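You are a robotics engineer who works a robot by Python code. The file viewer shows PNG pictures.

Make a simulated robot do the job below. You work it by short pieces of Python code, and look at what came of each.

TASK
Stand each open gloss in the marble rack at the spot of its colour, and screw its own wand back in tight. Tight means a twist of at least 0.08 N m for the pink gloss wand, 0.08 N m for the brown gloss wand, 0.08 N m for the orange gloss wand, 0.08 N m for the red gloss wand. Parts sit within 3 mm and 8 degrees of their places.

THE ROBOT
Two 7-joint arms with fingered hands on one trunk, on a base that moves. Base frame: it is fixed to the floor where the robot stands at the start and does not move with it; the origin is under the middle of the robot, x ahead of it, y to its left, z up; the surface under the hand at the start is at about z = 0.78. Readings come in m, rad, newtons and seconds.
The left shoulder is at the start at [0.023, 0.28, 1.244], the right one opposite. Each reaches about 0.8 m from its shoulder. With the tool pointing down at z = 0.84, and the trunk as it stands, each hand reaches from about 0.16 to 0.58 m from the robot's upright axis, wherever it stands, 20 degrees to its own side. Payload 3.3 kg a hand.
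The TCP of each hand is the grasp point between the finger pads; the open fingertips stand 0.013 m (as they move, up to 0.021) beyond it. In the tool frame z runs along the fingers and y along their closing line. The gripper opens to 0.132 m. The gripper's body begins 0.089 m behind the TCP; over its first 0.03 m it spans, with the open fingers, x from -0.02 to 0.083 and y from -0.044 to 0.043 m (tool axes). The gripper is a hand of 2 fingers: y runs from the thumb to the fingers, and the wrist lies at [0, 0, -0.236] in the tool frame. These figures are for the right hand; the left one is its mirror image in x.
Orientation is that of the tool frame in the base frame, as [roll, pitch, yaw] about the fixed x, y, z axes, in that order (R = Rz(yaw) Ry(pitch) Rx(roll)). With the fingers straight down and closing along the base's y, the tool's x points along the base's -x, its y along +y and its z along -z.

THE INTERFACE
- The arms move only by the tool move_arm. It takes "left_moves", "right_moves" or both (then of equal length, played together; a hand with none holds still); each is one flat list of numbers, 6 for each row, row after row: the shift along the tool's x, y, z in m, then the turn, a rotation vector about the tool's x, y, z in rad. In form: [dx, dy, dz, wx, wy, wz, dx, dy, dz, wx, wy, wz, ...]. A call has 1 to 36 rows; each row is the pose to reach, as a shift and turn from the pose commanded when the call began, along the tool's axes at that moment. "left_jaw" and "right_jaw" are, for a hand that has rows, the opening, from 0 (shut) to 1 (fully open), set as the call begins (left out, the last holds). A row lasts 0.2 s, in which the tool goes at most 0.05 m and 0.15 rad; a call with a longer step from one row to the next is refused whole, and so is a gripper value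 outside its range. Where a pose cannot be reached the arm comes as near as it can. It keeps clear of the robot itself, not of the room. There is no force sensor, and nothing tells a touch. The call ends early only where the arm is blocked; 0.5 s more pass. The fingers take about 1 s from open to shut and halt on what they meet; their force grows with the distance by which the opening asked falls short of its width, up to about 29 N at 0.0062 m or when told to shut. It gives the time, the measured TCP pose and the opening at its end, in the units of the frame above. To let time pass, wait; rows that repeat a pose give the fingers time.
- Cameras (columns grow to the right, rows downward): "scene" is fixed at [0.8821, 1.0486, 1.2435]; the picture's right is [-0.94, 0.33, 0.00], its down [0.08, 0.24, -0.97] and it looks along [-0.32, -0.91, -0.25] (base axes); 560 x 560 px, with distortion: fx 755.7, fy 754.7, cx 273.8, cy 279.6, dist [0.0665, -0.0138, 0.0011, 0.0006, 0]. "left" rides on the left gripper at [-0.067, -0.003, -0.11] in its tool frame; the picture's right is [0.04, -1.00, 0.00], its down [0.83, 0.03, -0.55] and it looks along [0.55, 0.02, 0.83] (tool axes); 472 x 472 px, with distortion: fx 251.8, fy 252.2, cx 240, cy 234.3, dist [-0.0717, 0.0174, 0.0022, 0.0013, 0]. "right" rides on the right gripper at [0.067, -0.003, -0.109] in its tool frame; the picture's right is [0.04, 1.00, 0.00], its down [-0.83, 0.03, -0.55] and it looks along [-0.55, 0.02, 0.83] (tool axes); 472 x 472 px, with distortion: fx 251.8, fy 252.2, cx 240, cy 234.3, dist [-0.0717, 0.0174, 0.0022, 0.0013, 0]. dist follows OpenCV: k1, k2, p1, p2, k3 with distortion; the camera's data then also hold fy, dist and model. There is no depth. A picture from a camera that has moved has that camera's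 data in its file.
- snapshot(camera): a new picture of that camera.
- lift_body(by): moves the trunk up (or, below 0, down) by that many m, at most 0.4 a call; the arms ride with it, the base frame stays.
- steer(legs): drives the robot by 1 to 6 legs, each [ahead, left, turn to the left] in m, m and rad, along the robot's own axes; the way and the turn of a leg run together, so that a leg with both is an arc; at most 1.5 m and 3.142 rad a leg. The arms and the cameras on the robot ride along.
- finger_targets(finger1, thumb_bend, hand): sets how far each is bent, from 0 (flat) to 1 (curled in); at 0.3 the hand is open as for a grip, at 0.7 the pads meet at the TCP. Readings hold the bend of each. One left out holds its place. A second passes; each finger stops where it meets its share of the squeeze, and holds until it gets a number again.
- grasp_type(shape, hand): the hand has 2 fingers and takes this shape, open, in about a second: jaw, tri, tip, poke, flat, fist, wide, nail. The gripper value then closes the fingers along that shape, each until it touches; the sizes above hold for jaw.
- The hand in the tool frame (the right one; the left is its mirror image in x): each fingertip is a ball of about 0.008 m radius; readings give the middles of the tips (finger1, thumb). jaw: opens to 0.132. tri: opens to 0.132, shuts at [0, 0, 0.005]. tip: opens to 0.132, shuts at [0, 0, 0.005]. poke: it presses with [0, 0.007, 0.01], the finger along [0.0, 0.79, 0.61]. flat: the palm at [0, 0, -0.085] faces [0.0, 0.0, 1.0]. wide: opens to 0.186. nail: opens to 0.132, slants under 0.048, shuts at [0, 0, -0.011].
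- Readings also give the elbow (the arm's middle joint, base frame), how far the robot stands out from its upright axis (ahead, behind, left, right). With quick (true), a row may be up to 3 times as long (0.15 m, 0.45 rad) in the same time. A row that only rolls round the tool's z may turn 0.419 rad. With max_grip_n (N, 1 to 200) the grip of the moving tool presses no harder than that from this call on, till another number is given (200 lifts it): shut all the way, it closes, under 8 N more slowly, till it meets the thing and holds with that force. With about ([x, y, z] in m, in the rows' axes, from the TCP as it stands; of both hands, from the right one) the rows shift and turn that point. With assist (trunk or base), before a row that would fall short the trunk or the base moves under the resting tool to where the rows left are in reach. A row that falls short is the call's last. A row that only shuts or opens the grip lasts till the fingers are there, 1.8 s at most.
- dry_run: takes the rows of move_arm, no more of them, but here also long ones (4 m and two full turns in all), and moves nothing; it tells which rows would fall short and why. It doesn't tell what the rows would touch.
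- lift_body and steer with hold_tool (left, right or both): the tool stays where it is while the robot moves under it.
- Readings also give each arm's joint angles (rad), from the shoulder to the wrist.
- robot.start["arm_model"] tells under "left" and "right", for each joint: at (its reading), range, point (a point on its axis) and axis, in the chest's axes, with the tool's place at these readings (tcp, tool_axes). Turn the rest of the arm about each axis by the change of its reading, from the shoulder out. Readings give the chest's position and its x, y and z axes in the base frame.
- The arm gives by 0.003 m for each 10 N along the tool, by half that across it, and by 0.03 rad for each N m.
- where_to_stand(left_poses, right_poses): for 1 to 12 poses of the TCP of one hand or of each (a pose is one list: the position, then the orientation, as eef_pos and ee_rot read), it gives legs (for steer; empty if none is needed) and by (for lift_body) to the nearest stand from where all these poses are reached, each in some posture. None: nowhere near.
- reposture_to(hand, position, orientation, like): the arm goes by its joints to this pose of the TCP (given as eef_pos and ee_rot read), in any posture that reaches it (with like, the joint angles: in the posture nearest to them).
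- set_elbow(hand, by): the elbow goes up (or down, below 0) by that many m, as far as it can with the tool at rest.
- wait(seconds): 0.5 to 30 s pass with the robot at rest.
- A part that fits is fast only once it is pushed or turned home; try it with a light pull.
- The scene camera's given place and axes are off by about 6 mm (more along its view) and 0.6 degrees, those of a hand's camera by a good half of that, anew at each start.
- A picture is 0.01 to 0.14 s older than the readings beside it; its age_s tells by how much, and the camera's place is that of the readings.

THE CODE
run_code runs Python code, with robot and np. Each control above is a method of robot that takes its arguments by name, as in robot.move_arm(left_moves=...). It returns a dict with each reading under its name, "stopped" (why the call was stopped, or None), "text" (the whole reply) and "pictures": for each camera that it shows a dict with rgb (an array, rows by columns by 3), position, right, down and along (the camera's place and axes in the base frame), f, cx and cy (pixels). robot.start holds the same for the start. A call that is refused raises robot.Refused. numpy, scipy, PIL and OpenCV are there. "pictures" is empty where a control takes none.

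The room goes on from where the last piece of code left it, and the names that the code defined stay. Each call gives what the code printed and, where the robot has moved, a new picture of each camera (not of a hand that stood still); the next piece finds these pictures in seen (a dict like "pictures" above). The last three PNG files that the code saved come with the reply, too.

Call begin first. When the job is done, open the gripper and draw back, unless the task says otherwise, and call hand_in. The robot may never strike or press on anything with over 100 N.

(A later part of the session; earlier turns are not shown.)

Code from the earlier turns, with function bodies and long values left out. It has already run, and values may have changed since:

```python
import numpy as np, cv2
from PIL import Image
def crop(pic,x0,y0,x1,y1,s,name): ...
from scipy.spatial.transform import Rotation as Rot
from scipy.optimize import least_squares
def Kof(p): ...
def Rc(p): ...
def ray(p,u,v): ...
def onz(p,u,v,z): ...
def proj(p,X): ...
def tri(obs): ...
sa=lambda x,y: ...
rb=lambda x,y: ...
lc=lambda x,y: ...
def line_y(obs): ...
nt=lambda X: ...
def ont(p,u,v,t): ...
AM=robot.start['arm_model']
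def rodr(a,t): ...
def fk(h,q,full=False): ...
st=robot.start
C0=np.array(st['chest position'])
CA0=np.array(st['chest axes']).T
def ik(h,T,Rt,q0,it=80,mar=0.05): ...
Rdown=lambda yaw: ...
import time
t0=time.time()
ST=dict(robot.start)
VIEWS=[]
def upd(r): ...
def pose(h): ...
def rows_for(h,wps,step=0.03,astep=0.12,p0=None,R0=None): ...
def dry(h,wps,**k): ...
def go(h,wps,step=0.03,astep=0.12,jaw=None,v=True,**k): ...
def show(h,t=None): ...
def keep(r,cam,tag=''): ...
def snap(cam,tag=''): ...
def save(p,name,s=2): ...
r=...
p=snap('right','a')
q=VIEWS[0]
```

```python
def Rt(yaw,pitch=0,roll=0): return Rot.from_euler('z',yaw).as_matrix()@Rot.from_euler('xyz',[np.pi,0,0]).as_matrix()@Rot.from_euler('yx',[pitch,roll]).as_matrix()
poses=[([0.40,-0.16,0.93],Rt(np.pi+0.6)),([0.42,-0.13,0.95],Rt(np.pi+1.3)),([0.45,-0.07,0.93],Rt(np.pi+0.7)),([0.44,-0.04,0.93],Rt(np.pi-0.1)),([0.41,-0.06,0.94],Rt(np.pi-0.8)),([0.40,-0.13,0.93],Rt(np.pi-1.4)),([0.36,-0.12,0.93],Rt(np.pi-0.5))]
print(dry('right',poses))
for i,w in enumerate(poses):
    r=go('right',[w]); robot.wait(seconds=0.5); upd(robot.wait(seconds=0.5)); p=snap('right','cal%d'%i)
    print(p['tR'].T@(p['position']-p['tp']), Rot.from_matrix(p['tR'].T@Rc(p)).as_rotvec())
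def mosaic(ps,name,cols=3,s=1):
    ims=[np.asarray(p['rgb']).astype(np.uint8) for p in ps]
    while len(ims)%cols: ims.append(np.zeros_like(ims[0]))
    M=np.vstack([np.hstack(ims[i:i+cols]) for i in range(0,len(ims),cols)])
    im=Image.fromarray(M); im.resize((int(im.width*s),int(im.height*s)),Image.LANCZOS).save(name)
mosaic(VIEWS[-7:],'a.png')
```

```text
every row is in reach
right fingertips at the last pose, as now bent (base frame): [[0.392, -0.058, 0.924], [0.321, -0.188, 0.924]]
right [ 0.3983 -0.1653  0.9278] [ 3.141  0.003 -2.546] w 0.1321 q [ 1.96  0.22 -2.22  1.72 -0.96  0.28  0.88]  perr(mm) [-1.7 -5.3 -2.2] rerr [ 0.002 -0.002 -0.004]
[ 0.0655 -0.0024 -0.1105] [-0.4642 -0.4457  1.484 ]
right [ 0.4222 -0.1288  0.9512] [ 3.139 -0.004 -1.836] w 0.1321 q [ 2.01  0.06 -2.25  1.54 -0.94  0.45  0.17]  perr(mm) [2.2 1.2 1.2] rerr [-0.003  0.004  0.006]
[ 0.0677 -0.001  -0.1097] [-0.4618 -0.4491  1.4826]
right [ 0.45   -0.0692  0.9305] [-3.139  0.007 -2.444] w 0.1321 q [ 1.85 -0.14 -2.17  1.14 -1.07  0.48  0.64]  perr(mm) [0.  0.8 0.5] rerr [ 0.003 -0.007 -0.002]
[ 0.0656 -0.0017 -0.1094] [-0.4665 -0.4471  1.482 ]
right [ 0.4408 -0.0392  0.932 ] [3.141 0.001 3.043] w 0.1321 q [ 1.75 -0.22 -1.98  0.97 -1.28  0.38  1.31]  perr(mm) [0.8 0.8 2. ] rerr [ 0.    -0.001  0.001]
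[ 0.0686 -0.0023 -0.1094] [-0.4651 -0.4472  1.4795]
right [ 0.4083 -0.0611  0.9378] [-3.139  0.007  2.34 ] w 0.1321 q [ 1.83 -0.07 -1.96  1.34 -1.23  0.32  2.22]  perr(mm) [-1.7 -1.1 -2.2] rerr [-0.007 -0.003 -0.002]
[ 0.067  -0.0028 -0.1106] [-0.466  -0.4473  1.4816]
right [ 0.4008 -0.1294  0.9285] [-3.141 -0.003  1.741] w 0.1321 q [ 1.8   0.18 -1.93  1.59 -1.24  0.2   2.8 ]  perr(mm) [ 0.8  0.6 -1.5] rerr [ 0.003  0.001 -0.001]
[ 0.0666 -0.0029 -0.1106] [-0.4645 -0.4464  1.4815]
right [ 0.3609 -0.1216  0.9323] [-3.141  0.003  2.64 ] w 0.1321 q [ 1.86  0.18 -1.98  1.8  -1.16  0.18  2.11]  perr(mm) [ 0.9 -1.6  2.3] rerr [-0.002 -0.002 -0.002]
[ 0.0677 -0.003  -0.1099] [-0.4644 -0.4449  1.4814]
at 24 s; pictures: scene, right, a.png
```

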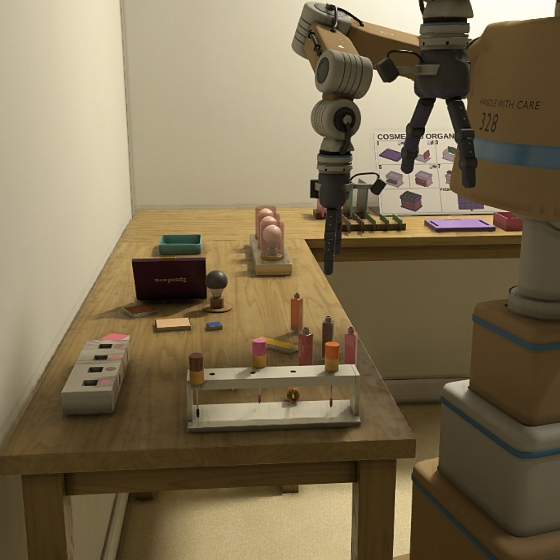

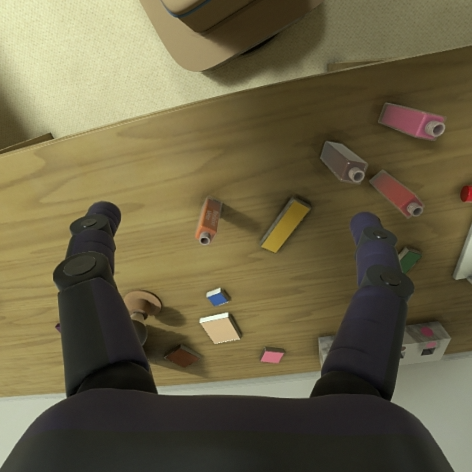

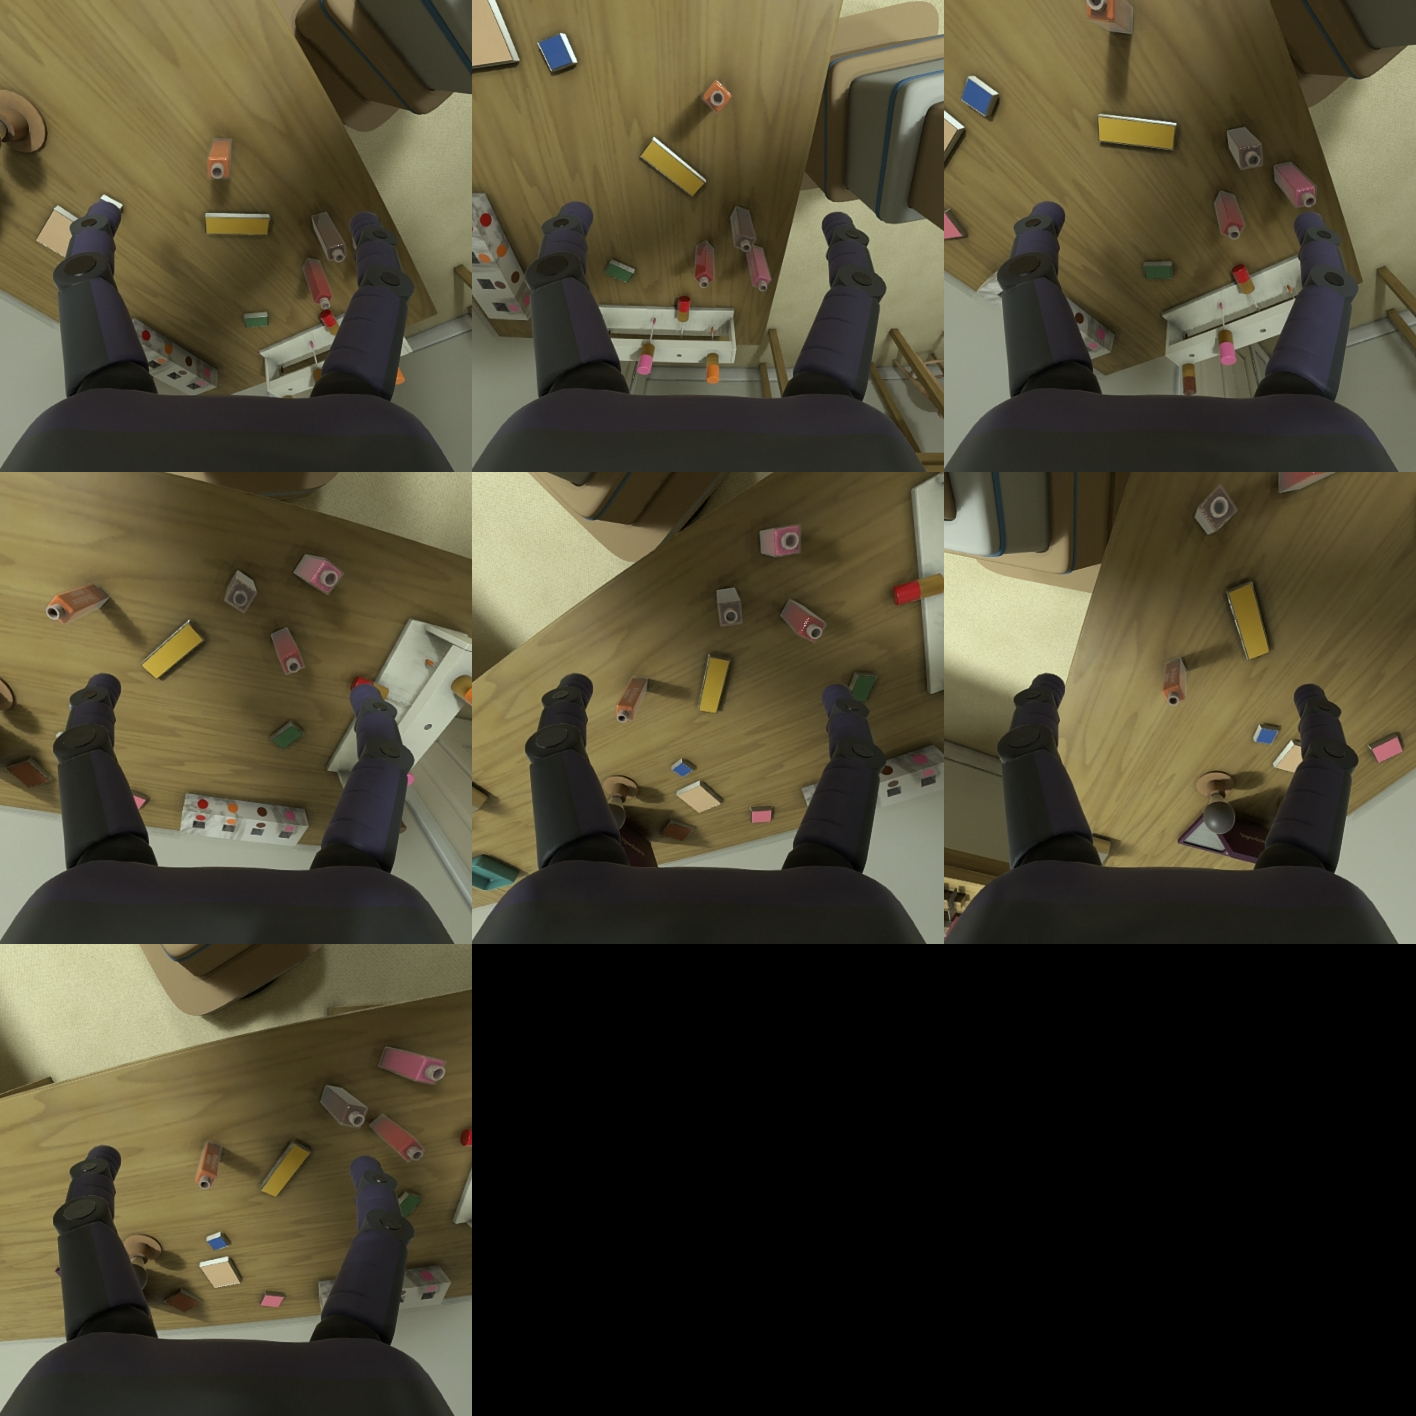

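```python
def ortho(p,c,half=0.02,res=0.0002,ex=(0,-1,0),ey=(-1,0,0),half2=None):
    half2=half if half2 is None else half2
    n=int(round(2*half/res));m=int(round(2*half2/res));g=(np.arange(n)-(n-1)/2)*res;g2=(np.arange(m)-(m-1)/2)*res
    X=np.array(c)[None,None]+g[None,:,None]*np.array(ex,float)+g2[:,None,None]*np.array(ey,float)
    Xc=(X-np.array(p['position']))@Rc(p)
    x=Xc[...,0]/Xc[...,2];y=Xc[...,1]/Xc[...,2];k1,k2,p1,p2,k3=p['dist'];r2=x*x+y*y;f=1+k1*r2+k2*r2*r2
    u=p['f']*(x*f+2*p1*x*y+p2*(r2+2*x*x))+p['cx'];v=p['fy']*(y*f+p1*(r2+2*y*y)+2*p2*x*y)+p['cy']
    u[Xc[...,2]<0.01]=-9
    return cv2.remap(np.asarray(p['rgb']).astype(np.uint8),u.astype(np.float32),v.astype(np.float32),cv2.INTER_CUBIC),X
RV=[v for v in VIEWS if v['cam']=='right']
c=RV[2:]
F={'o':tri([(c[0],217,170),(c[1],245,97),(c[3],52,139),(c[5],229,228)]),'b':tri([(c[0],336,254),(c[2],308,158),(c[3],240,126),(c[6],356,175)]),'p':tri([(c[2],363,198),(c[3],329,105),(c[4],318,68),(c[6],437,128)]),'r':tri([(c[2],289,231),(c[3],294,193),(c[4],343,159),(c[6],417,210)]),
'Y':tri([(c[0],237,224),(c[1],200,168),(c[3],174,179),(c[5],304,150)]),'B':tri([(c[1],82,52),(c[2],33,98),(c[5],321,262),(c[6],216,297)]),'G':tri([(c[1],148,272),(c[2],214,271),(c[3],288,264)]),'K':tri([(c[4],290,344),(c[5],443,275),(c[6],272,356)])}
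for k in F: print(k,F[k])
rows=[np.hstack([ortho(v,F[k][0],0.016 if k in 'obpr' else 0.045,0.0002 if k in 'obpr' else 0.045/80)[0] for v in RV]) for k in F]
Image.fromarray(np.vstack(rows)).save('a.png')
```

```text
o (array([ 0.4041, -0.179 ,  0.8524]), [0.0008, 0.0016, 0.0009, 0.0024])
b (array([ 0.4079, -0.0366,  0.8442]), [0.0009, 0.0025, 0.001, 0.0015])
p (array([0.3959, 0.0267, 0.8457]), [0.0022, 0.0009, 0.0018, 0.0004])
r (array([0.4624, 0.0048, 0.8466]), [0.0011, 0.001, 0.0015, 0.0006])
Y (array([ 0.4681, -0.1142,  0.7818]), [0.0012, 0.0025, 0.0019, 0.0044])
B (array([ 0.5423, -0.2497,  0.7808]), [0.003, 0.0047, 0.0045, 0.0033])
G (array([0.5951, 0.0174, 0.7831]), [0.0009, 0.0014, 0.0006])
K (array([ 0.7248, -0.237 ,  0.7807]), [0.0013, 0.0015, 0.0004])
at 24 s; pictures: a.png
```

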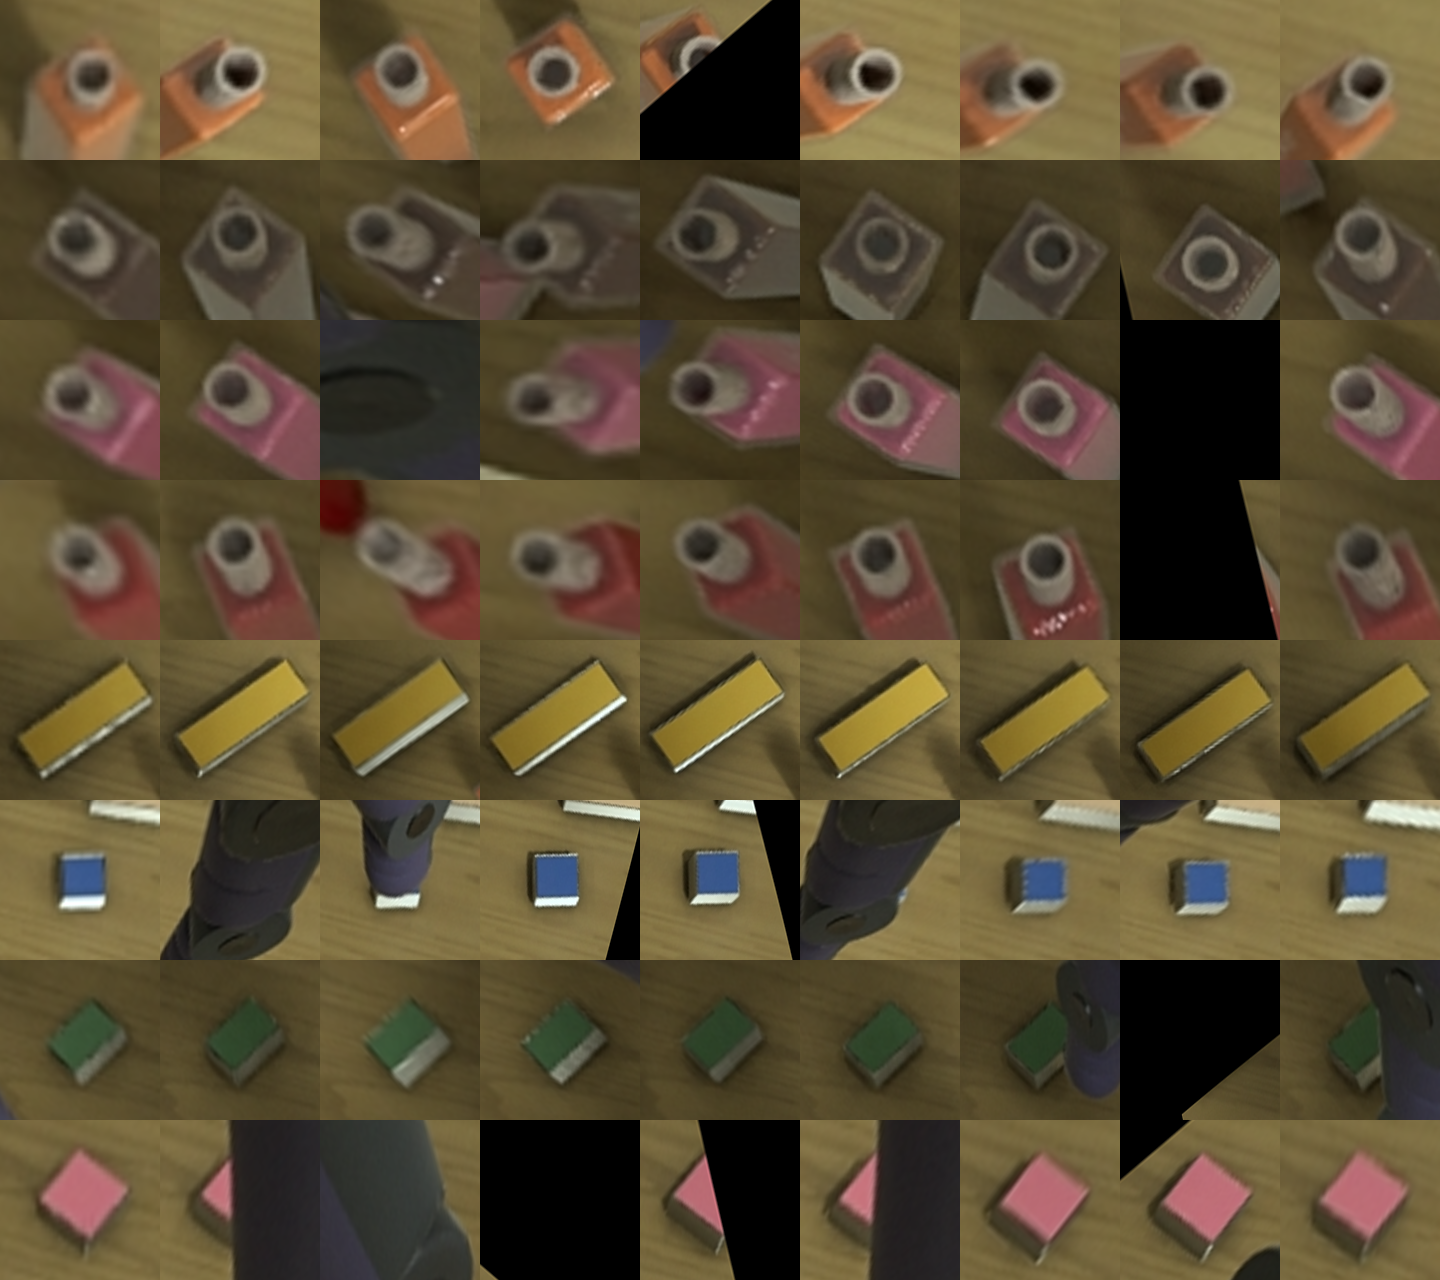

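```python
from scipy import ndimage as ndi
def ringfind(p,c,search=0.006,rin=0.0033,rout=0.0050):
    res=0.0001;im,X=ortho(p,c,search+0.007,res)
    g=im.astype(np.float32)[...,1]*0.5+im.astype(np.float32)[...,2]*0.5
    n=int(0.0065/res);yy,xx=np.mgrid[-n:n+1,-n:n+1]*res;r=np.hypot(xx,yy)
    T=np.where(r<rin,-1.,np.where(r<rout,1.,0)).astype(np.float32);T=cv2.GaussianBlur(T,(0,0),4)
    mask=(r<rout-0.0003).astype(np.float32)
    m=cv2.matchTemplate(g,T,cv2.TM_CCOEFF_NORMED,mask=mask);m[~np.isfinite(m)]=0
    j,i=np.unravel_index(np.argmax(m),m.shape)
    return proj(p,X[j+n,i+n]),m.max(),X[j+n,i+n]
def blobfind(p,c,half=0.045,tol=None):
    res=0.0003;im,X=ortho(p,c,half,res);lab=cv2.cvtColor(im,cv2.COLOR_RGB2LAB).astype(float);n=im.shape[0]//2
    f=im.astype(float)+8;ch=f/f.sum(2,keepdims=True)
    c0=np.median(ch[n-8:n+8,n-8:n+8].reshape(-1,3),0);bg=np.array([0.44,0.37,0.19])
    d=np.linalg.norm(ch-c0,axis=2);m=d<0.45*np.linalg.norm(c0-bg)
    m=ndi.binary_opening(m,iterations=3);l,_=ndi.label(m);k=l[n,n]
    if k==0: return None,0,None
    m=ndi.binary_fill_holes(l==k);Xc=X[m].mean(0);return proj(p,Xc),m.sum()*res*res*1e6,Xc
bad={'o':[4],'b':[],'p':[2,7],'r':[2,7],'Y':[],'B':[1,2,5],'G':[6,7,8],'K':[1,2,3,4,5]}
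OBS=[]
for k in F:
    s=''
    for i,v in enumerate(RV):
        if i in bad[k]: continue
        uv,q,X=ringfind(v,F[k][0]) if k in 'obpr' else blobfind(v,F[k][0])
        s+=' %.2f'%q
        if uv is not None: OBS.append((i,k,uv))
    print(k,s)
def corr(p,x,src='cam'):
    q=dict(p);R=Rc(p)@Rot.from_rotvec(x[3:6]).as_matrix();q['position']=np.array(p['position'])+Rc(p)@x[:3]
    q['right'],q['down'],q['along']=R.T;return q
def BA(views,obs,F0,sp=0.0005,sr=0.002,spx=0.4,x0=np.zeros(6)):
    ks=list(F0);nv=len(views)
    def res(z):
        vs=[corr(corr(v,z[6+6*i:12+6*i]),z[:6]) for i,v in enumerate(views)];Xs=z[6+6*nv:].reshape(-1,3);r=[]
        for i,v in enumerate(vs):
            o=[(ks.index(k),uv) for j,k,uv in obs if j==i]
            if o: r.append(((np.atleast_2d(proj(v,Xs[[a for a,_ in o]]))-np.array([b for _,b in o]))/spx).ravel())
        d=z[6:6+6*nv].reshape(-1,6)
        return np.r_[np.concatenate(r),(d[:,:3]/sp).ravel(),(d[:,3:]/sr).ravel(),z[:3]/0.005,z[3:6]/0.01]
    z0=np.r_[x0,np.zeros(6*nv),np.array([F0[k] for k in ks]).ravel()]
    s=least_squares(res,z0,loss='soft_l1',x_scale=0.001);z=s.x
    cov=np.linalg.inv(s.jac.T@s.jac)
    print('cost',s.cost,'px rms',np.sqrt(np.mean((s.fun[:2*len(obs)]*spx)**2)),'x',z[:6],'sd',np.sqrt(np.diag(cov))[:6])
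    return z[:6],z[6:6+6*nv].reshape(-1,6),dict(zip(ks,z[6+6*nv:].reshape(-1,3)))
F0={k:F[k][0] for k in F}
for sp,sr in [(1e-5,1e-5),(0.0007,0.002)]:
    x,d,FX=BA(RV,OBS,F0,sp,sr);print(d*1e3);print(FX)
```

```text
o  0.93 0.94 0.95 0.97 0.95 0.95 0.98 0.95
b  0.93 0.91 0.95 0.94 0.92 0.91 0.88 0.95 0.94
p  0.93 0.93 0.89 0.95 0.91 0.94 0.92
r  0.91 0.95 0.92 0.95 0.95 0.93 0.94
Y  1109.43 1256.04 1211.58 1265.31 1319.49 1291.95 1245.24 1357.56 1240.11
B  566.46 552.96 535.23 534.33 547.29 541.98
G  921.06 907.56 877.23 897.39 879.84 874.89
K  1489.23 1491.30 1451.52 1495.26
cost 49.59140232891424 px rms 0.4621835542696349 x [ 0.0019  0.0005 -0.0095 -0.0069  0.0008 -0.0029] sd [0.0004 0.0043 0.0065 0.0016 0.0015 0.0018]
[[ 0.0006  0.0002 -0.0001 -0.0001  0.0002  0.0001]
 [-0.     -0.0013  0.      0.0003  0.     -0.    ]
 [-0.0004 -0.0004 -0.      0.0001 -0.0001 -0.    ]
 [-0.0004  0.0014  0.0003 -0.0004 -0.0001 -0.    ]
 [ 0.0007 -0.0012 -0.0007  0.0003  0.0001  0.    ]
 [-0.0001  0.0016  0.0005 -0.0004  0.     -0.    ]
 [ 0.0002  0.001   0.0001 -0.0002  0.      0.    ]
 [ 0.0006 -0.0004 -0.0003  0.0001  0.0001  0.    ]
 [-0.0012 -0.0009  0.0003  0.0002 -0.0003 -0.0001]]
{'o': array([ 0.4033, -0.1795,  0.8571]), 'b': array([ 0.4038, -0.0351,  0.8566]), 'p': array([0.393 , 0.0291, 0.856 ]), 'r': array([0.4605, 0.0072, 0.856 ]), 'Y': array([ 0.4671, -0.1128,  0.7912]), 'B': array([ 0.5422, -0.2493,  0.7897]), 'G': array([0.5966, 0.0192, 0.7897]), 'K': array([ 0.7277, -0.2365,  0.7901])}
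cost 8.640305704533237 px rms 0.11593544121504087 x [ 0.0017 -0.004  -0.0029 -0.0071  0.0012 -0.0022] sd [0.0007 0.0037 0.0054 0.0026 0.0034 0.0046]
[[ 0.1631 -0.0618 -0.0048 -0.2061  0.2731  0.0946]
 [-0.045  -0.5526  0.4974  0.4861  0.4811 -0.4988]
 [-0.2382 -0.1676 -0.2379  0.5532 -0.1168 -0.3961]
 [-0.2085  0.5341  0.4102 -0.9168  0.3637 -0.3751]
 [ 0.3401 -0.2691 -1.0983  0.4693  0.1493 -0.1927]
 [-0.0188  0.5123  0.3275 -0.808   0.1829  0.1442]
 [ 0.1218  0.3155 -0.1301 -0.224  -0.4957  0.0287]
 [ 0.2484 -0.0125 -0.0679  0.2356 -0.3651  0.6248]
 [-0.3291 -0.2855 -0.0909  0.0822 -0.4335  0.4968]]
{'o': array([ 0.4034, -0.1797,  0.8484]), 'b': array([ 0.4038, -0.0351,  0.8484]), 'p': array([0.3929, 0.0289, 0.8481]), 'r': array([0.4602, 0.007 , 0.8483]), 'Y': array([ 0.4671, -0.1128,  0.7829]), 'B': array([ 0.5413, -0.2488,  0.783 ]), 'G': array([0.5965, 0.0192, 0.7818]), 'K': array([ 0.7275, -0.2366,  0.7824])}
at 24 s; pictures: none, as the robot has not moved
```

```python
poses=[([0.42,-0.10,0.96],Rt(np.pi,0.5,0)),([0.44,-0.08,0.95],Rt(np.pi,0.9,0)),([0.40,-0.10,0.96],Rt(np.pi,-0.35,0)),([0.42,-0.08,0.98],Rt(np.pi,0,0.5)),([0.42,-0.10,0.98],Rt(np.pi,0,-0.45)),([0.42,-0.12,0.96],Rt(np.pi+1.2,0.6,0)),([0.42,-0.07,0.96],Rt(np.pi+1.2,-0.5,0))]
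for w in poses: print(w[1][:,2], dry('right',[w]).split('\n')[0])
```

```text
[-0.4794  0.     -0.8776] right hand would fall short: row 2 (row 2: joint 3 at its end (1 is at the shoulder); short by 0.015 m and 0.14 rad; the last pose is in reach with the trunk moved by 0.05 m; with assist the robot looks for a place from which the rows are in reach)
[-0.7833  0.     -0.6216] right hand would fall short: row 2, 3 (row 2: joint 3 at its end (1 is at the shoulder); short by 0.016 m and 0.175 rad; no clear posture reaches the last pose from here; it does with the base 0.2 m ahead and 0.0 to the left; with assist the robot looks for a place from which the rows are in reach)
[ 0.3429  0.     -0.9394] every row is in reach
[-0.     -0.4794 -0.8776] right hand would fall short: row 2 (row 2: the arm would meet the robot's body; short by 0.039 m and 0.314 rad; no clear posture reaches the last pose from here; it does with the base 0.071 m ahead and 0.071 to the left; it does with the tool turned by [0.524, 0.0, 0.0] rad about the base axes; with assist the robot looks for a place from which the rows are in reach)
[ 0.      0.435  -0.9004] every row is in reach
[-0.2046 -0.5263 -0.8253] right hand would fall short: row 3, 4, 5 (row 3: the arm would meet the robot's body; short by 0.007 m and 0.175 rad; no clear posture reaches the last pose from here; it does with the base 0.141 m ahead and 0.141 to the left; it does with the tool turned by [0.489, -0.192, 0.0] rad about the base axes; with assist the robot looks for a place from which the rows are in reach)
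[ 0.1737  0.4468 -0.8776] every row is in reach
at 24 s; pictures: scene
```

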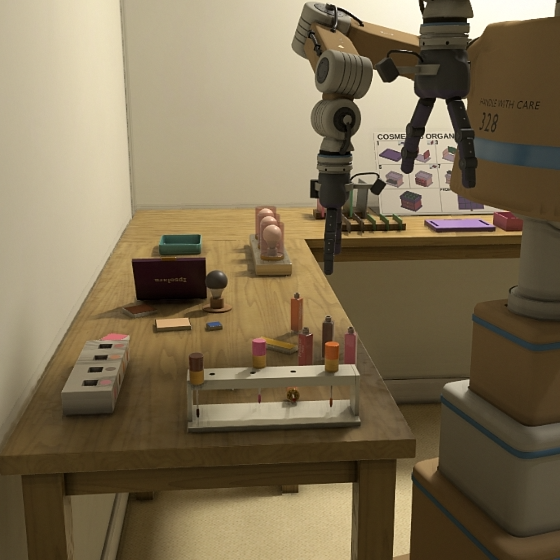

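```python
poses=[([0.34,-0.13,0.95],Rt(np.pi,0.45,0)),([0.40,-0.10,0.95],Rt(np.pi,-0.35,0)),([0.42,-0.08,0.98],Rt(np.pi,0,-0.5)),([0.42,-0.07,0.95],Rt(np.pi+1.2,-0.5,0)),([0.40,-0.22,0.95],Rt(np.pi+1.4,0.5,0)),([0.42,-0.2,0.98],Rt(np.pi,0,0.45)),([0.42,-0.03,0.95],Rt(np.pi-1.2,0.6,0)),([0.44,-0.02,0.94],Rt(np.pi-1.2,0.9,0))]
n0=len(VIEWS)
for i,w in enumerate(poses):
    t=dry('right',[w]).split('\n')[0]
    if 'every row' not in t: print(i,t[:150]);continue
    r=go('right',[w]); upd(robot.wait(seconds=1)); p=snap('right','tilt%d'%i)
mosaic(VIEWS[n0:],'a.png')
NV=VIEWS[n0:]
rows=[np.hstack([ortho(corr(v,x),FX[k],0.016 if k in 'obpr' else 0.045,0.0002 if k in 'obpr' else 0.045/80)[0] for v in NV]) for k in F]
Image.fromarray(np.vstack(rows)).save('b.png')
```

```text
right [ 0.3369 -0.129   0.9506] [ 3.136 -0.456 -3.138] w 0.1321 q [ 1.88  0.02 -2.2   1.34 -1.17  0.86  1.25]  perr(mm) [-3.1  1.   0.6] rerr [0.005 0.006 0.001]
right [ 0.4013 -0.0997  0.9487] [-3.137  0.348 -3.141] w 0.1321 q [ 1.97  0.05 -2.06  1.94 -1.1  -0.14  1.84]  perr(mm) [ 1.3  0.3 -1.3] rerr [-0.004  0.002 -0.001]
right [ 0.4191 -0.079   0.9798] [ 2.64   0.003 -3.134] w 0.1321 q [ 1.85  0.45 -1.98  1.69 -0.75  0.34  1.35]  perr(mm) [-0.9  1.  -0.2] rerr [ 0.002 -0.003  0.008]
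right [ 0.4201 -0.0716  0.9523] [-3.141  0.5   -1.94 ] w 0.1321 q [ 1.94  0.38 -2.2   1.87 -0.52  0.04  0.28]  perr(mm) [ 0.1 -1.6  2.3] rerr [-0.    -0.     0.001]
right [ 0.4013 -0.2186  0.9503] [-3.139 -0.492 -1.741] w 0.1321 q [ 1.97 -0.19 -2.43  1.38 -1.27  0.57 -0.06]  perr(mm) [1.3 1.4 0.3] rerr [ 0.007 -0.004  0.002]
right [ 0.4197 -0.1985  0.979 ] [-2.687 -0.002  3.138] w 0.1321 q [ 2.01 -0.18 -2.33  1.36 -1.35  0.52  1.32]  perr(mm) [-0.3  1.5 -1. ] rerr [-0.005  0.002 -0.004]
right [ 0.4195 -0.0336  0.9488] [ 3.142 -0.598  1.943] w 0.1321 q [ 1.56  0.24 -1.66  1.2  -1.11  0.49  2.25]  perr(mm) [-0.5 -3.6 -1.2] rerr [-0.002 -0.     0.002]
right [ 0.4403 -0.0211  0.9402] [ 3.138 -0.897  1.954] w 0.1321 q [ 1.45  0.16 -1.74  0.8  -0.98  0.89  2.02]  perr(mm) [ 0.3 -1.1  0.2] rerr [-0.002 -0.003  0.01 ]
at 51 s; pictures: scene, right, a.png, b.png
```

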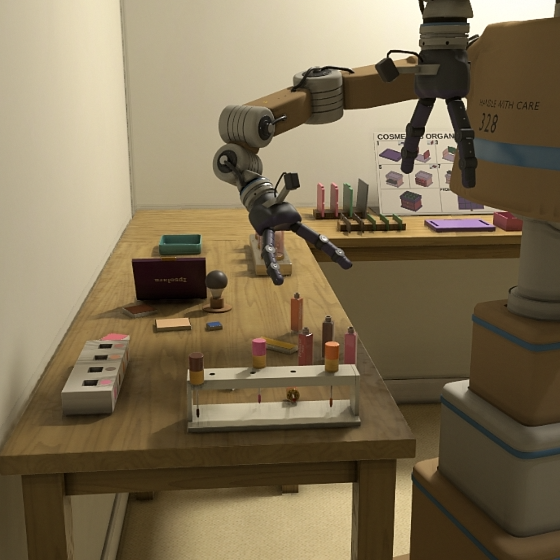

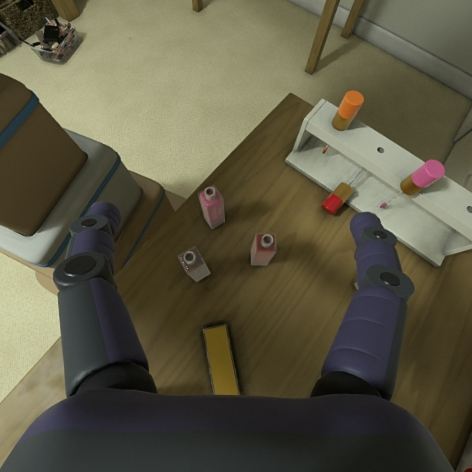

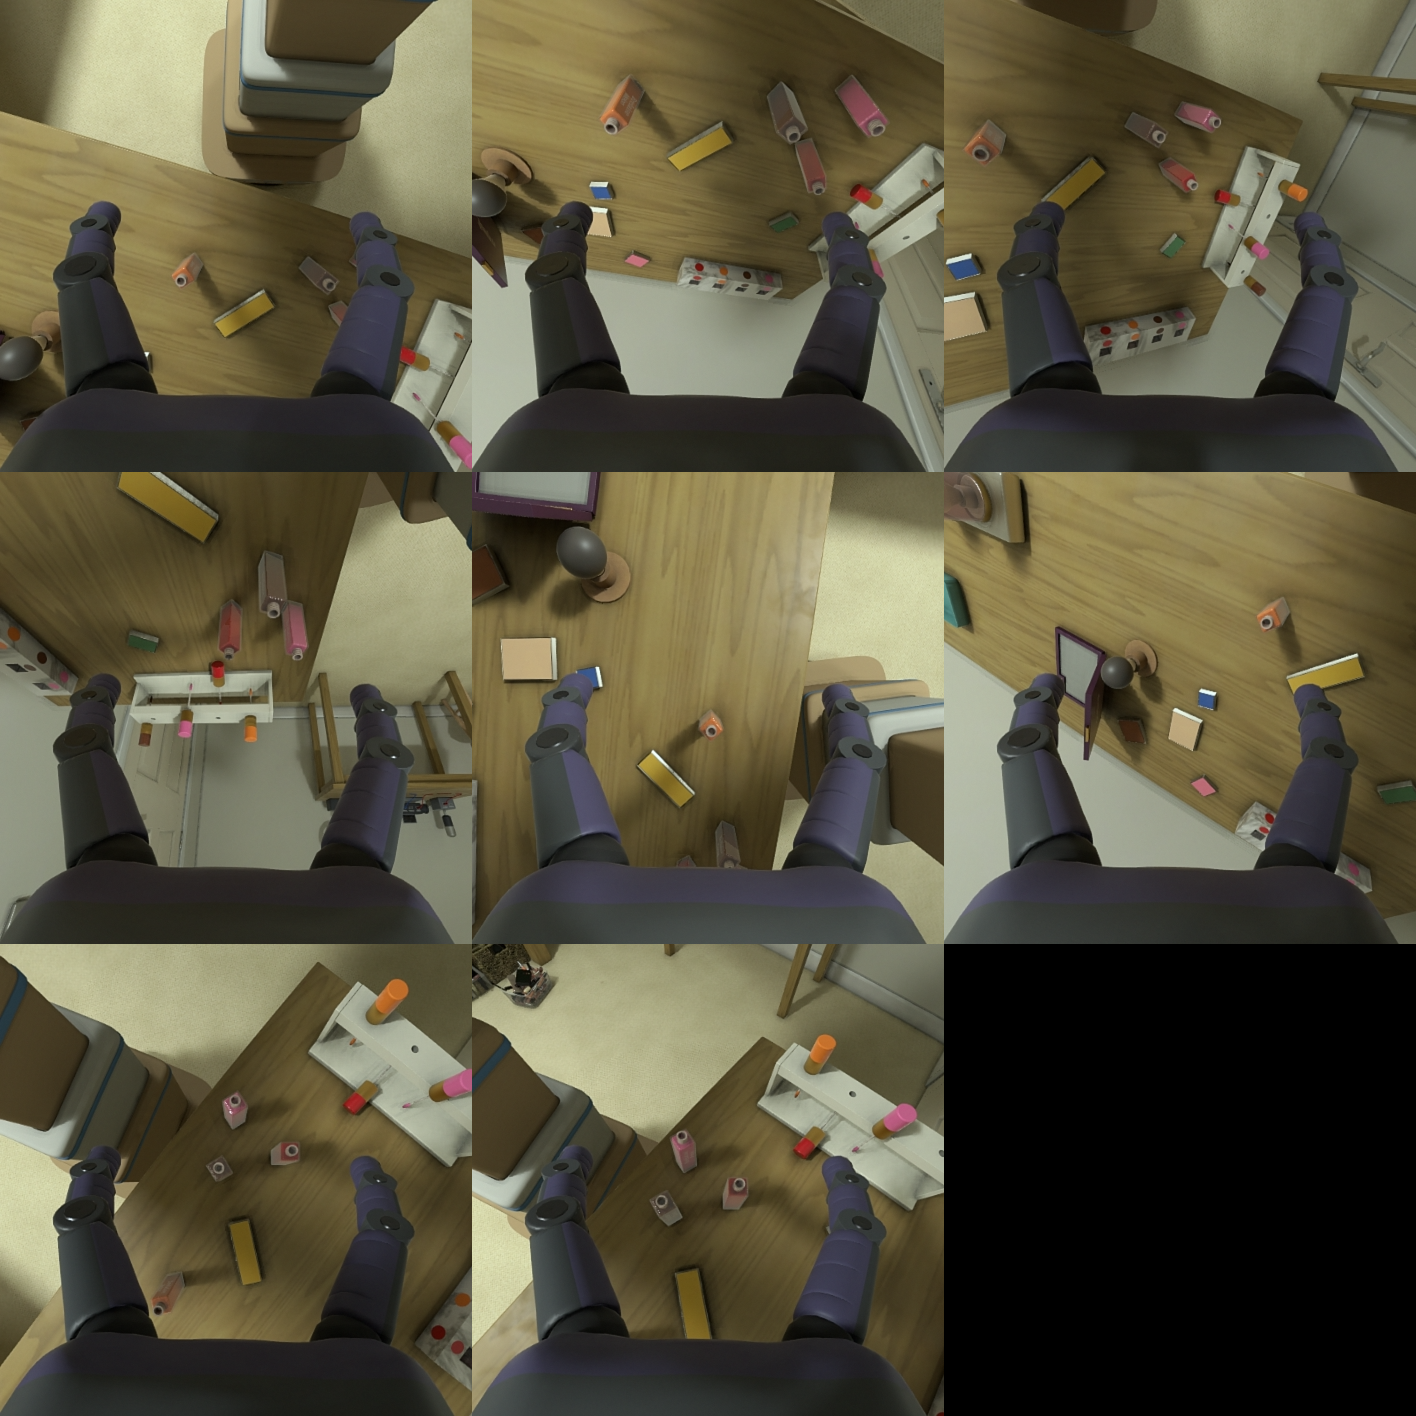

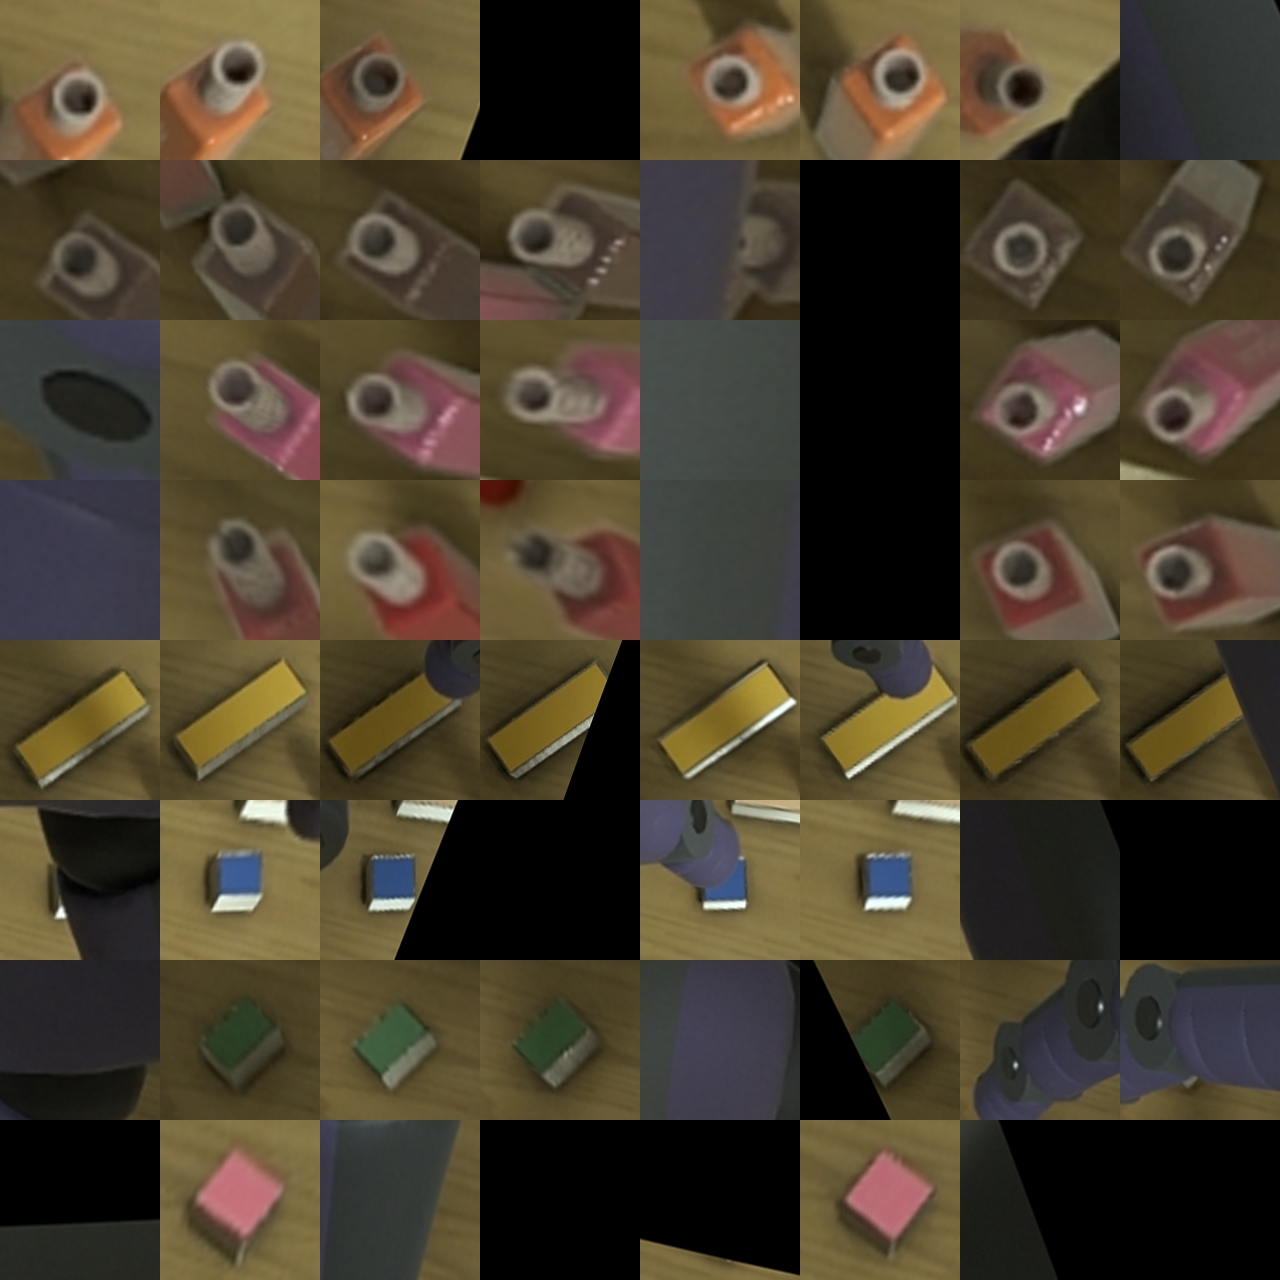

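```python
good={'o':[0,1,2,4,5,6],'b':[0,1,2,3,6,7],'p':[1,2,3,6,7],'r':[1,2,3,6,7],'Y':[0,1,4,6],'B':[1,2,5],'G':[1,2,3],'K':[1,5]}
RV2=RV+NV;OBS2=list(OBS)
for k in F:
    s=''
    for i in good[k]:
        v=corr(NV[i],x)
        uv,q,X=ringfind(v,FX[k]) if k in 'obpr' else blobfind(v,FX[k])
        s+=' %.2f'%q
        if uv is not None: OBS2.append((i+len(RV),k,uv))
    print(k,s)
xR,d,FX2=BA(RV2,OBS2,FX,0.0006,0.002,0.2);print(d*1e3);print(FX2)
offp=np.mean([v['tR'].T@(v['position']-v['tp']) for v in RV2],0);offR=Rot.from_matrix([v['tR'].T@Rc(v) for v in RV2]).mean().as_matrix()
print(offp,np.std([v['tR'].T@(v['position']-v['tp']) for v in RV2],0),np.std([Rot.from_matrix(offR.T@v['tR'].T@Rc(v)).as_rotvec() for v in RV2],0))
def fromtcp(v,w=1.0):
    q=dict(v);p1=v['tp']+v['tR']@offp;R1=v['tR']@offR
    q['position']=w*p1+(1-w)*v['position'];R=Rc(v)@Rot.from_rotvec(w*Rot.from_matrix(Rc(v).T@R1).as_rotvec()).as_matrix();q['right'],q['down'],q['along']=R.T;return q
for w in [0.5,1.0]:
    xx,d,FF=BA([fromtcp(v,w) for v in RV2],OBS2,FX,0.0006,0.002,0.2);print(d.std(0)*1e3)
```

```text
o  0.95 0.93 0.93 0.92 0.94 0.96
b  0.94 0.95 0.94 0.93 0.96 0.94
p  0.91 0.95 0.92 0.94 0.97
r  0.95 0.91 0.92 0.95 0.94
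Y  1219.50 1242.18 1115.73 1306.35
B  535.86 541.44 582.75
G  902.61 940.95 899.82
K  1524.69 1523.70
cost 37.82116055178281 px rms 0.11833372996396611 x [ 0.0015 -0.0005 -0.0093 -0.007   0.0027 -0.0028] sd [0.0004 0.0005 0.0007 0.0014 0.0015 0.0019]
[[ 0.1092 -0.154  -0.0009 -0.4442  0.1893 -0.3332]
 [-0.0099 -0.8394  0.6745  0.1122  1.025  -0.8698]
 [-0.2203 -0.197  -0.3966  0.3079  0.7413 -1.3823]
 [-0.0831  0.6597  0.5766 -1.6802  1.7311 -1.084 ]
 [ 0.7973 -0.187  -1.0547 -0.0774  0.3335 -0.7087]
 [ 0.0852  0.3477  0.4596 -0.7265  0.5998  0.0154]
 [ 0.0669  0.2311 -0.0412 -0.1119 -1.6073 -0.7435]
 [ 0.0015  0.049   0.2059 -0.0014 -1.5154 -0.1045]
 [-0.6505 -0.5602  0.0337 -0.2311 -0.4169  0.6653]
 [ 0.0018  0.5307 -0.1213 -0.4059 -0.4622  1.0558]
 [-0.0116  0.171   0.0019 -0.1898 -0.7246 -0.0095]
 [-0.5612  0.187  -0.1635 -0.6015 -0.2421  1.608 ]
 [-0.1929  0.2291  0.0559  0.2712 -0.1263 -0.2032]
 [-0.0146 -0.2009  0.0888  3.7051 -0.9288  3.8488]
 [ 0.5508 -0.1101 -0.1954  0.0562  1.8034  0.1273]
 [ 0.0564  0.1303  0.0181  0.2388 -0.3619  0.6338]
 [ 0.1854 -0.5063 -0.3962  1.1848  0.3262 -0.5744]]
{'o': array([ 0.403 , -0.1798,  0.8549]), 'b': array([ 0.4031, -0.0349,  0.8553]), 'p': array([0.3921, 0.0292, 0.8551]), 'r': array([0.4595, 0.0073, 0.8553]), 'Y': array([ 0.4664, -0.1125,  0.7901]), 'B': array([ 0.5411, -0.2486,  0.7899]), 'G': array([0.5956, 0.0197, 0.7891]), 'K': array([ 0.7272, -0.2361,  0.7893])}
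[ 0.0668 -0.0025 -0.11  ] [0.0008 0.0008 0.0007] [0.0015 0.0014 0.0013]
cost 36.35725773165311 px rms 0.12379853669868231 x [ 0.0014 -0.0005 -0.0088 -0.0069  0.0024 -0.0019] sd [0.0004 0.0005 0.0006 0.0014 0.0015 0.0019]
[0.3313 0.4087 0.2395 0.8826 0.8036 1.1047]
cost 43.19920334518933 px rms 0.1316367485587036 x [ 0.0014 -0.0005 -0.0082 -0.0068  0.0019 -0.001 ] sd [0.0004 0.0005 0.0007 0.0014 0.0015 0.002 ]
[0.3786 0.6381 0.2096 1.0753 0.8439 1.2259]
at 51 s; pictures: none, as the robot has not moved
```

```python
xR,d,FX=BA([fromtcp(v,0.5) for v in RV2],OBS2,FX,0.0005,0.0012,0.2)
print(FX)
RVc=[corr(corr(fromtcp(v,0.5),d[i]),xR) for i,v in enumerate(RV2)]
def cal(v): return corr(fromtcp(v,0.5),xR)
def gridimg(im,step,off=0):
    im=im.copy();n=im.shape[0]//2;m=im.shape[1]//2
    for k in range(-20,21):
        for j in range(-20,21):
            y,xx=n+k*step,m+j*step
            if 0<=y<im.shape[0] and 0<=xx<im.shape[1]: cv2.circle(im,(xx,y),1,(0,255,255) if (k or j) else (255,0,0),-1)
    return im
rows=[]
for k in 'obpr':
    c=FX[k].copy();c[2]=0.845
    ids=[i for i,kk,_ in OBS2 if kk==k]
    ids=sorted(ids,key=lambda i:np.linalg.norm((RVc[i]['position']-c)[:2]))[:4]
    rows.append(np.hstack([gridimg(ortho(RVc[i],c,0.0175,0.0001)[0],50) for i in ids]))
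Image.fromarray(np.vstack(rows)).save('a.png')
```

```text
cost 43.02160544398548 px rms 0.14249852387196738 x [ 0.0014 -0.0006 -0.0087 -0.0074  0.0024 -0.0023] sd [0.0003 0.0005 0.0005 0.0012 0.0012 0.0015]
{'o': array([ 0.4033, -0.1799,  0.8545]), 'b': array([ 0.4035, -0.035 ,  0.855 ]), 'p': array([0.3925, 0.0289, 0.8548]), 'r': array([0.4598, 0.007 , 0.855 ]), 'Y': array([ 0.4667, -0.1126,  0.7898]), 'B': array([ 0.5413, -0.2487,  0.7896]), 'G': array([0.5957, 0.0192, 0.7889]), 'K': array([ 0.7273, -0.2363,  0.7891])}
at 51 s; pictures: a.png
```

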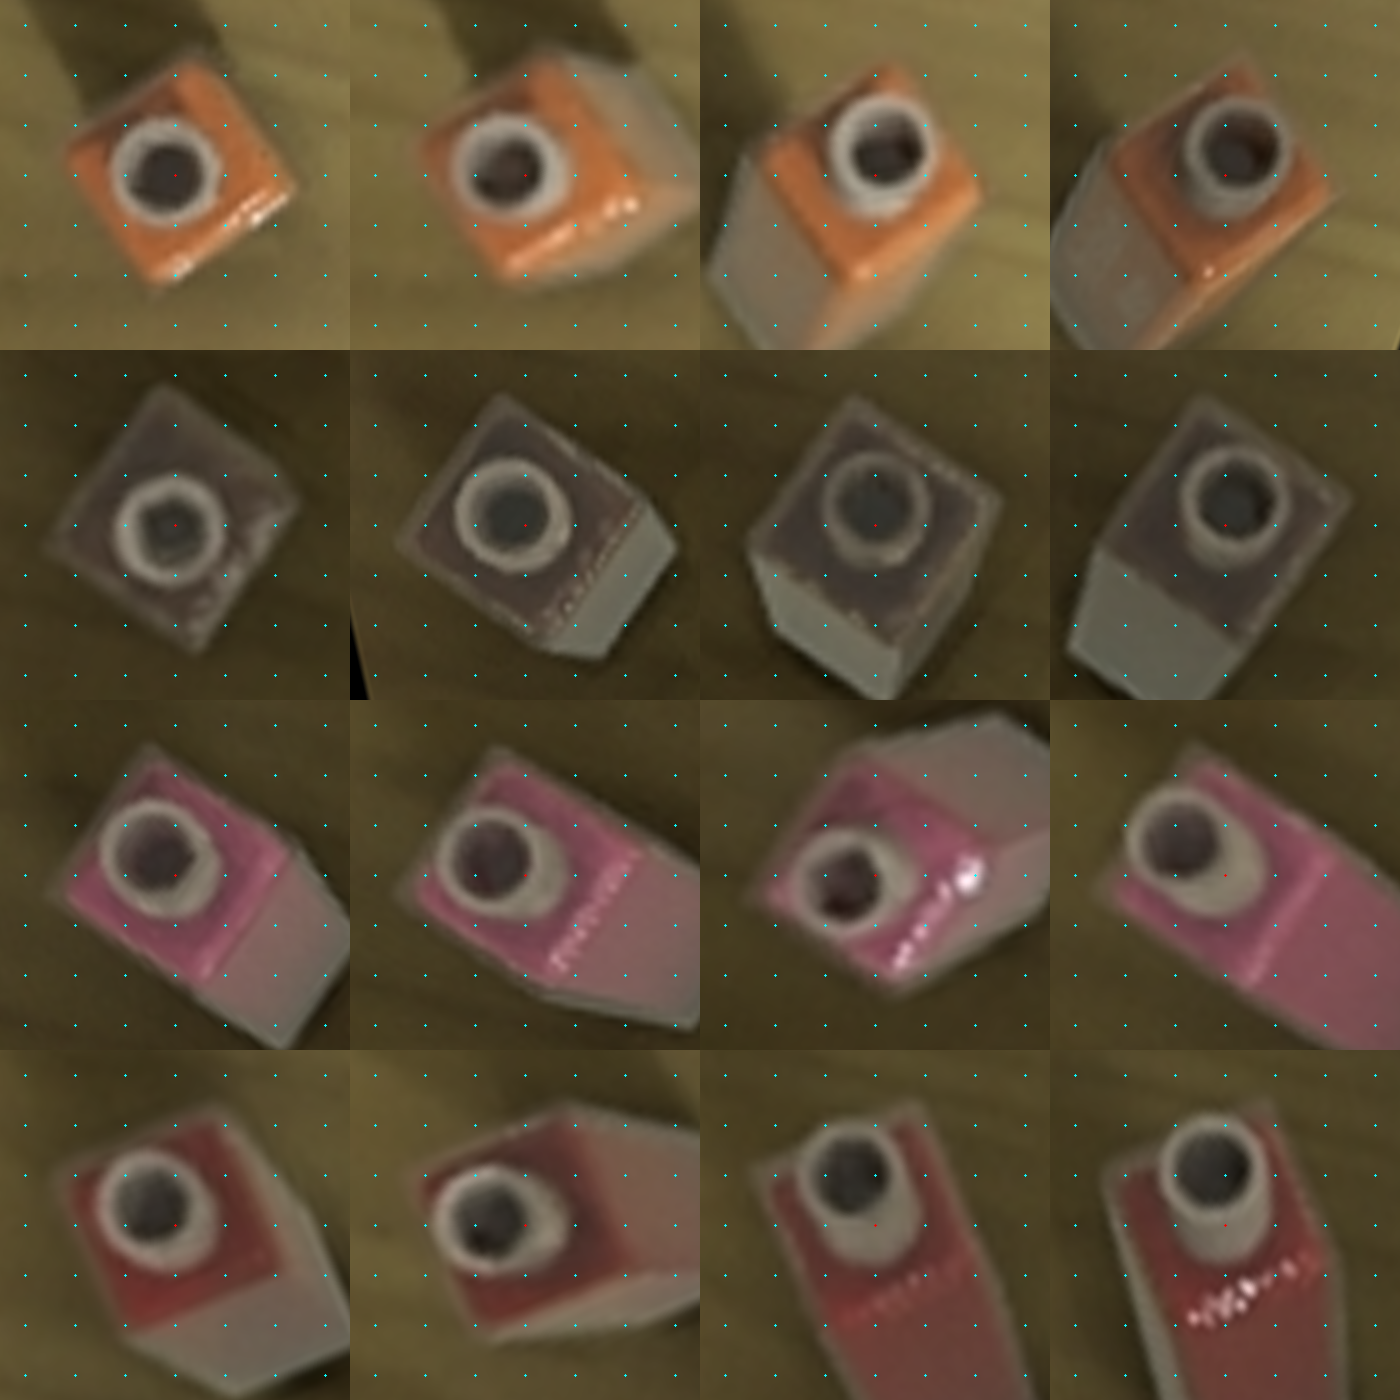

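```python
YAW={'o':np.radians(35.7),'b':np.radians(54.5),'p':np.radians(55),'r':np.radians(24)}
w1=[([0.42,-0.08,0.98],Rt(np.pi)),([0.41,-0.10,0.98],Rt(1.5*np.pi))]
print(dry('right',w1))
w2=[([0.39,0.10,1.02],Rt(1.5*np.pi,0.55))]
print(dry('left',w2))
```

```text
every row is in reach
right fingertips at the last pose, as now bent (base frame): [[0.334, -0.098, 0.975], [0.482, -0.099, 0.975]]
every row is in reach
left fingertips at the last pose, as now bent (base frame): [[0.315, 0.096, 1.018], [0.464, 0.096, 1.018]]
at 51 s; pictures: scene
```

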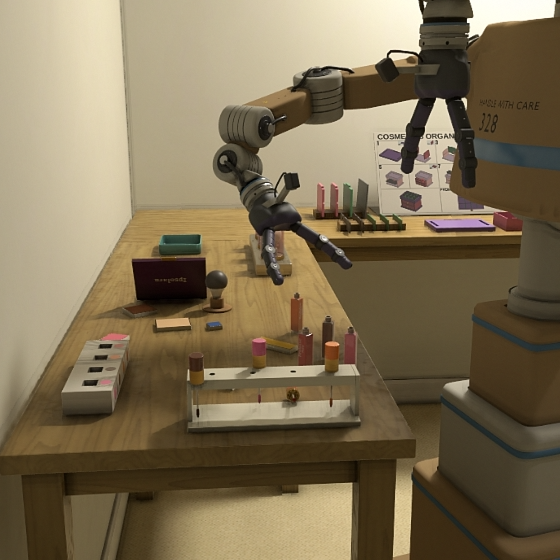

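```python
go('right',w1);go('left',[([0.40,0.04,1.0],Rt(1.5*np.pi,0.6))])
Z6=[0.]*6
def jaw(h,j,n=1,**k):
    r=upd(robot.move_arm(**{h+'_moves':Z6*n,h+'_jaw':float(j)},**k));return r
ps=[]
for sh in ['jaw','tip','nail']:
    upd(robot.grasp_type(shape=sh,hand='right'))
    for j in [0.3,0.145]:
        jaw('right',j);upd(robot.wait(seconds=0.5));print(sh,j,ST['right_gripper_width'],ST['right_fingertips'],ST['right_bend'])
        ps.append(snap('left','shape'))
    ps.append(snap('right','shape'))
mosaic(ps,'a.png')
upd(robot.grasp_type(shape='jaw',hand='right'));
```

```text
right [ 0.4057 -0.0984  0.9798] [ 3.138  0.007 -1.569] w 0.1321 q [ 2.13 -0.01 -2.26  1.59 -0.86  0.53  0.03]  perr(mm) [-4.3  1.6 -0.2] rerr [0.007 0.004 0.002]
left [0.3983 0.0367 0.9997] [-3.14  -0.598 -1.574] w 0.1318 q [ 1.7   0.47 -1.68  1.76 -0.9   0.22 -0.19]  perr(mm) [-1.7 -3.3 -0.3] rerr [ 0.002 -0.001 -0.002]
jaw 0.3 0.0386 [[0.0001, 0.028, 0.0052], [0.0, -0.0275, 0.005]] [0.58, 0.58]
jaw 0.145 0.0191 [[-0.0006, 0.0169, 0.0052], [-0.0001, -0.0184, 0.0038]] [0.64, 0.64]
tip 0.3 0.0386 [[-0.0006, 0.0269, 0.0053], [0.0001, -0.0288, 0.0042]] [0.58, 0.58]
tip 0.145 0.0191 [[-0.0007, 0.0167, 0.0047], [0.0003, -0.0181, 0.0037]] [0.65, 0.64]
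nail 0.3 0.0398 [[0.0009, 0.0281, -0.0108], [0.0003, -0.029, -0.011]] [0.62, 0.46]
nail 0.145 0.0183 [[0.0002, 0.0172, -0.0111], [0.0002, -0.0181, -0.0114]] [0.7, 0.53]
at 79 s; pictures: scene, right, left, a.png
```

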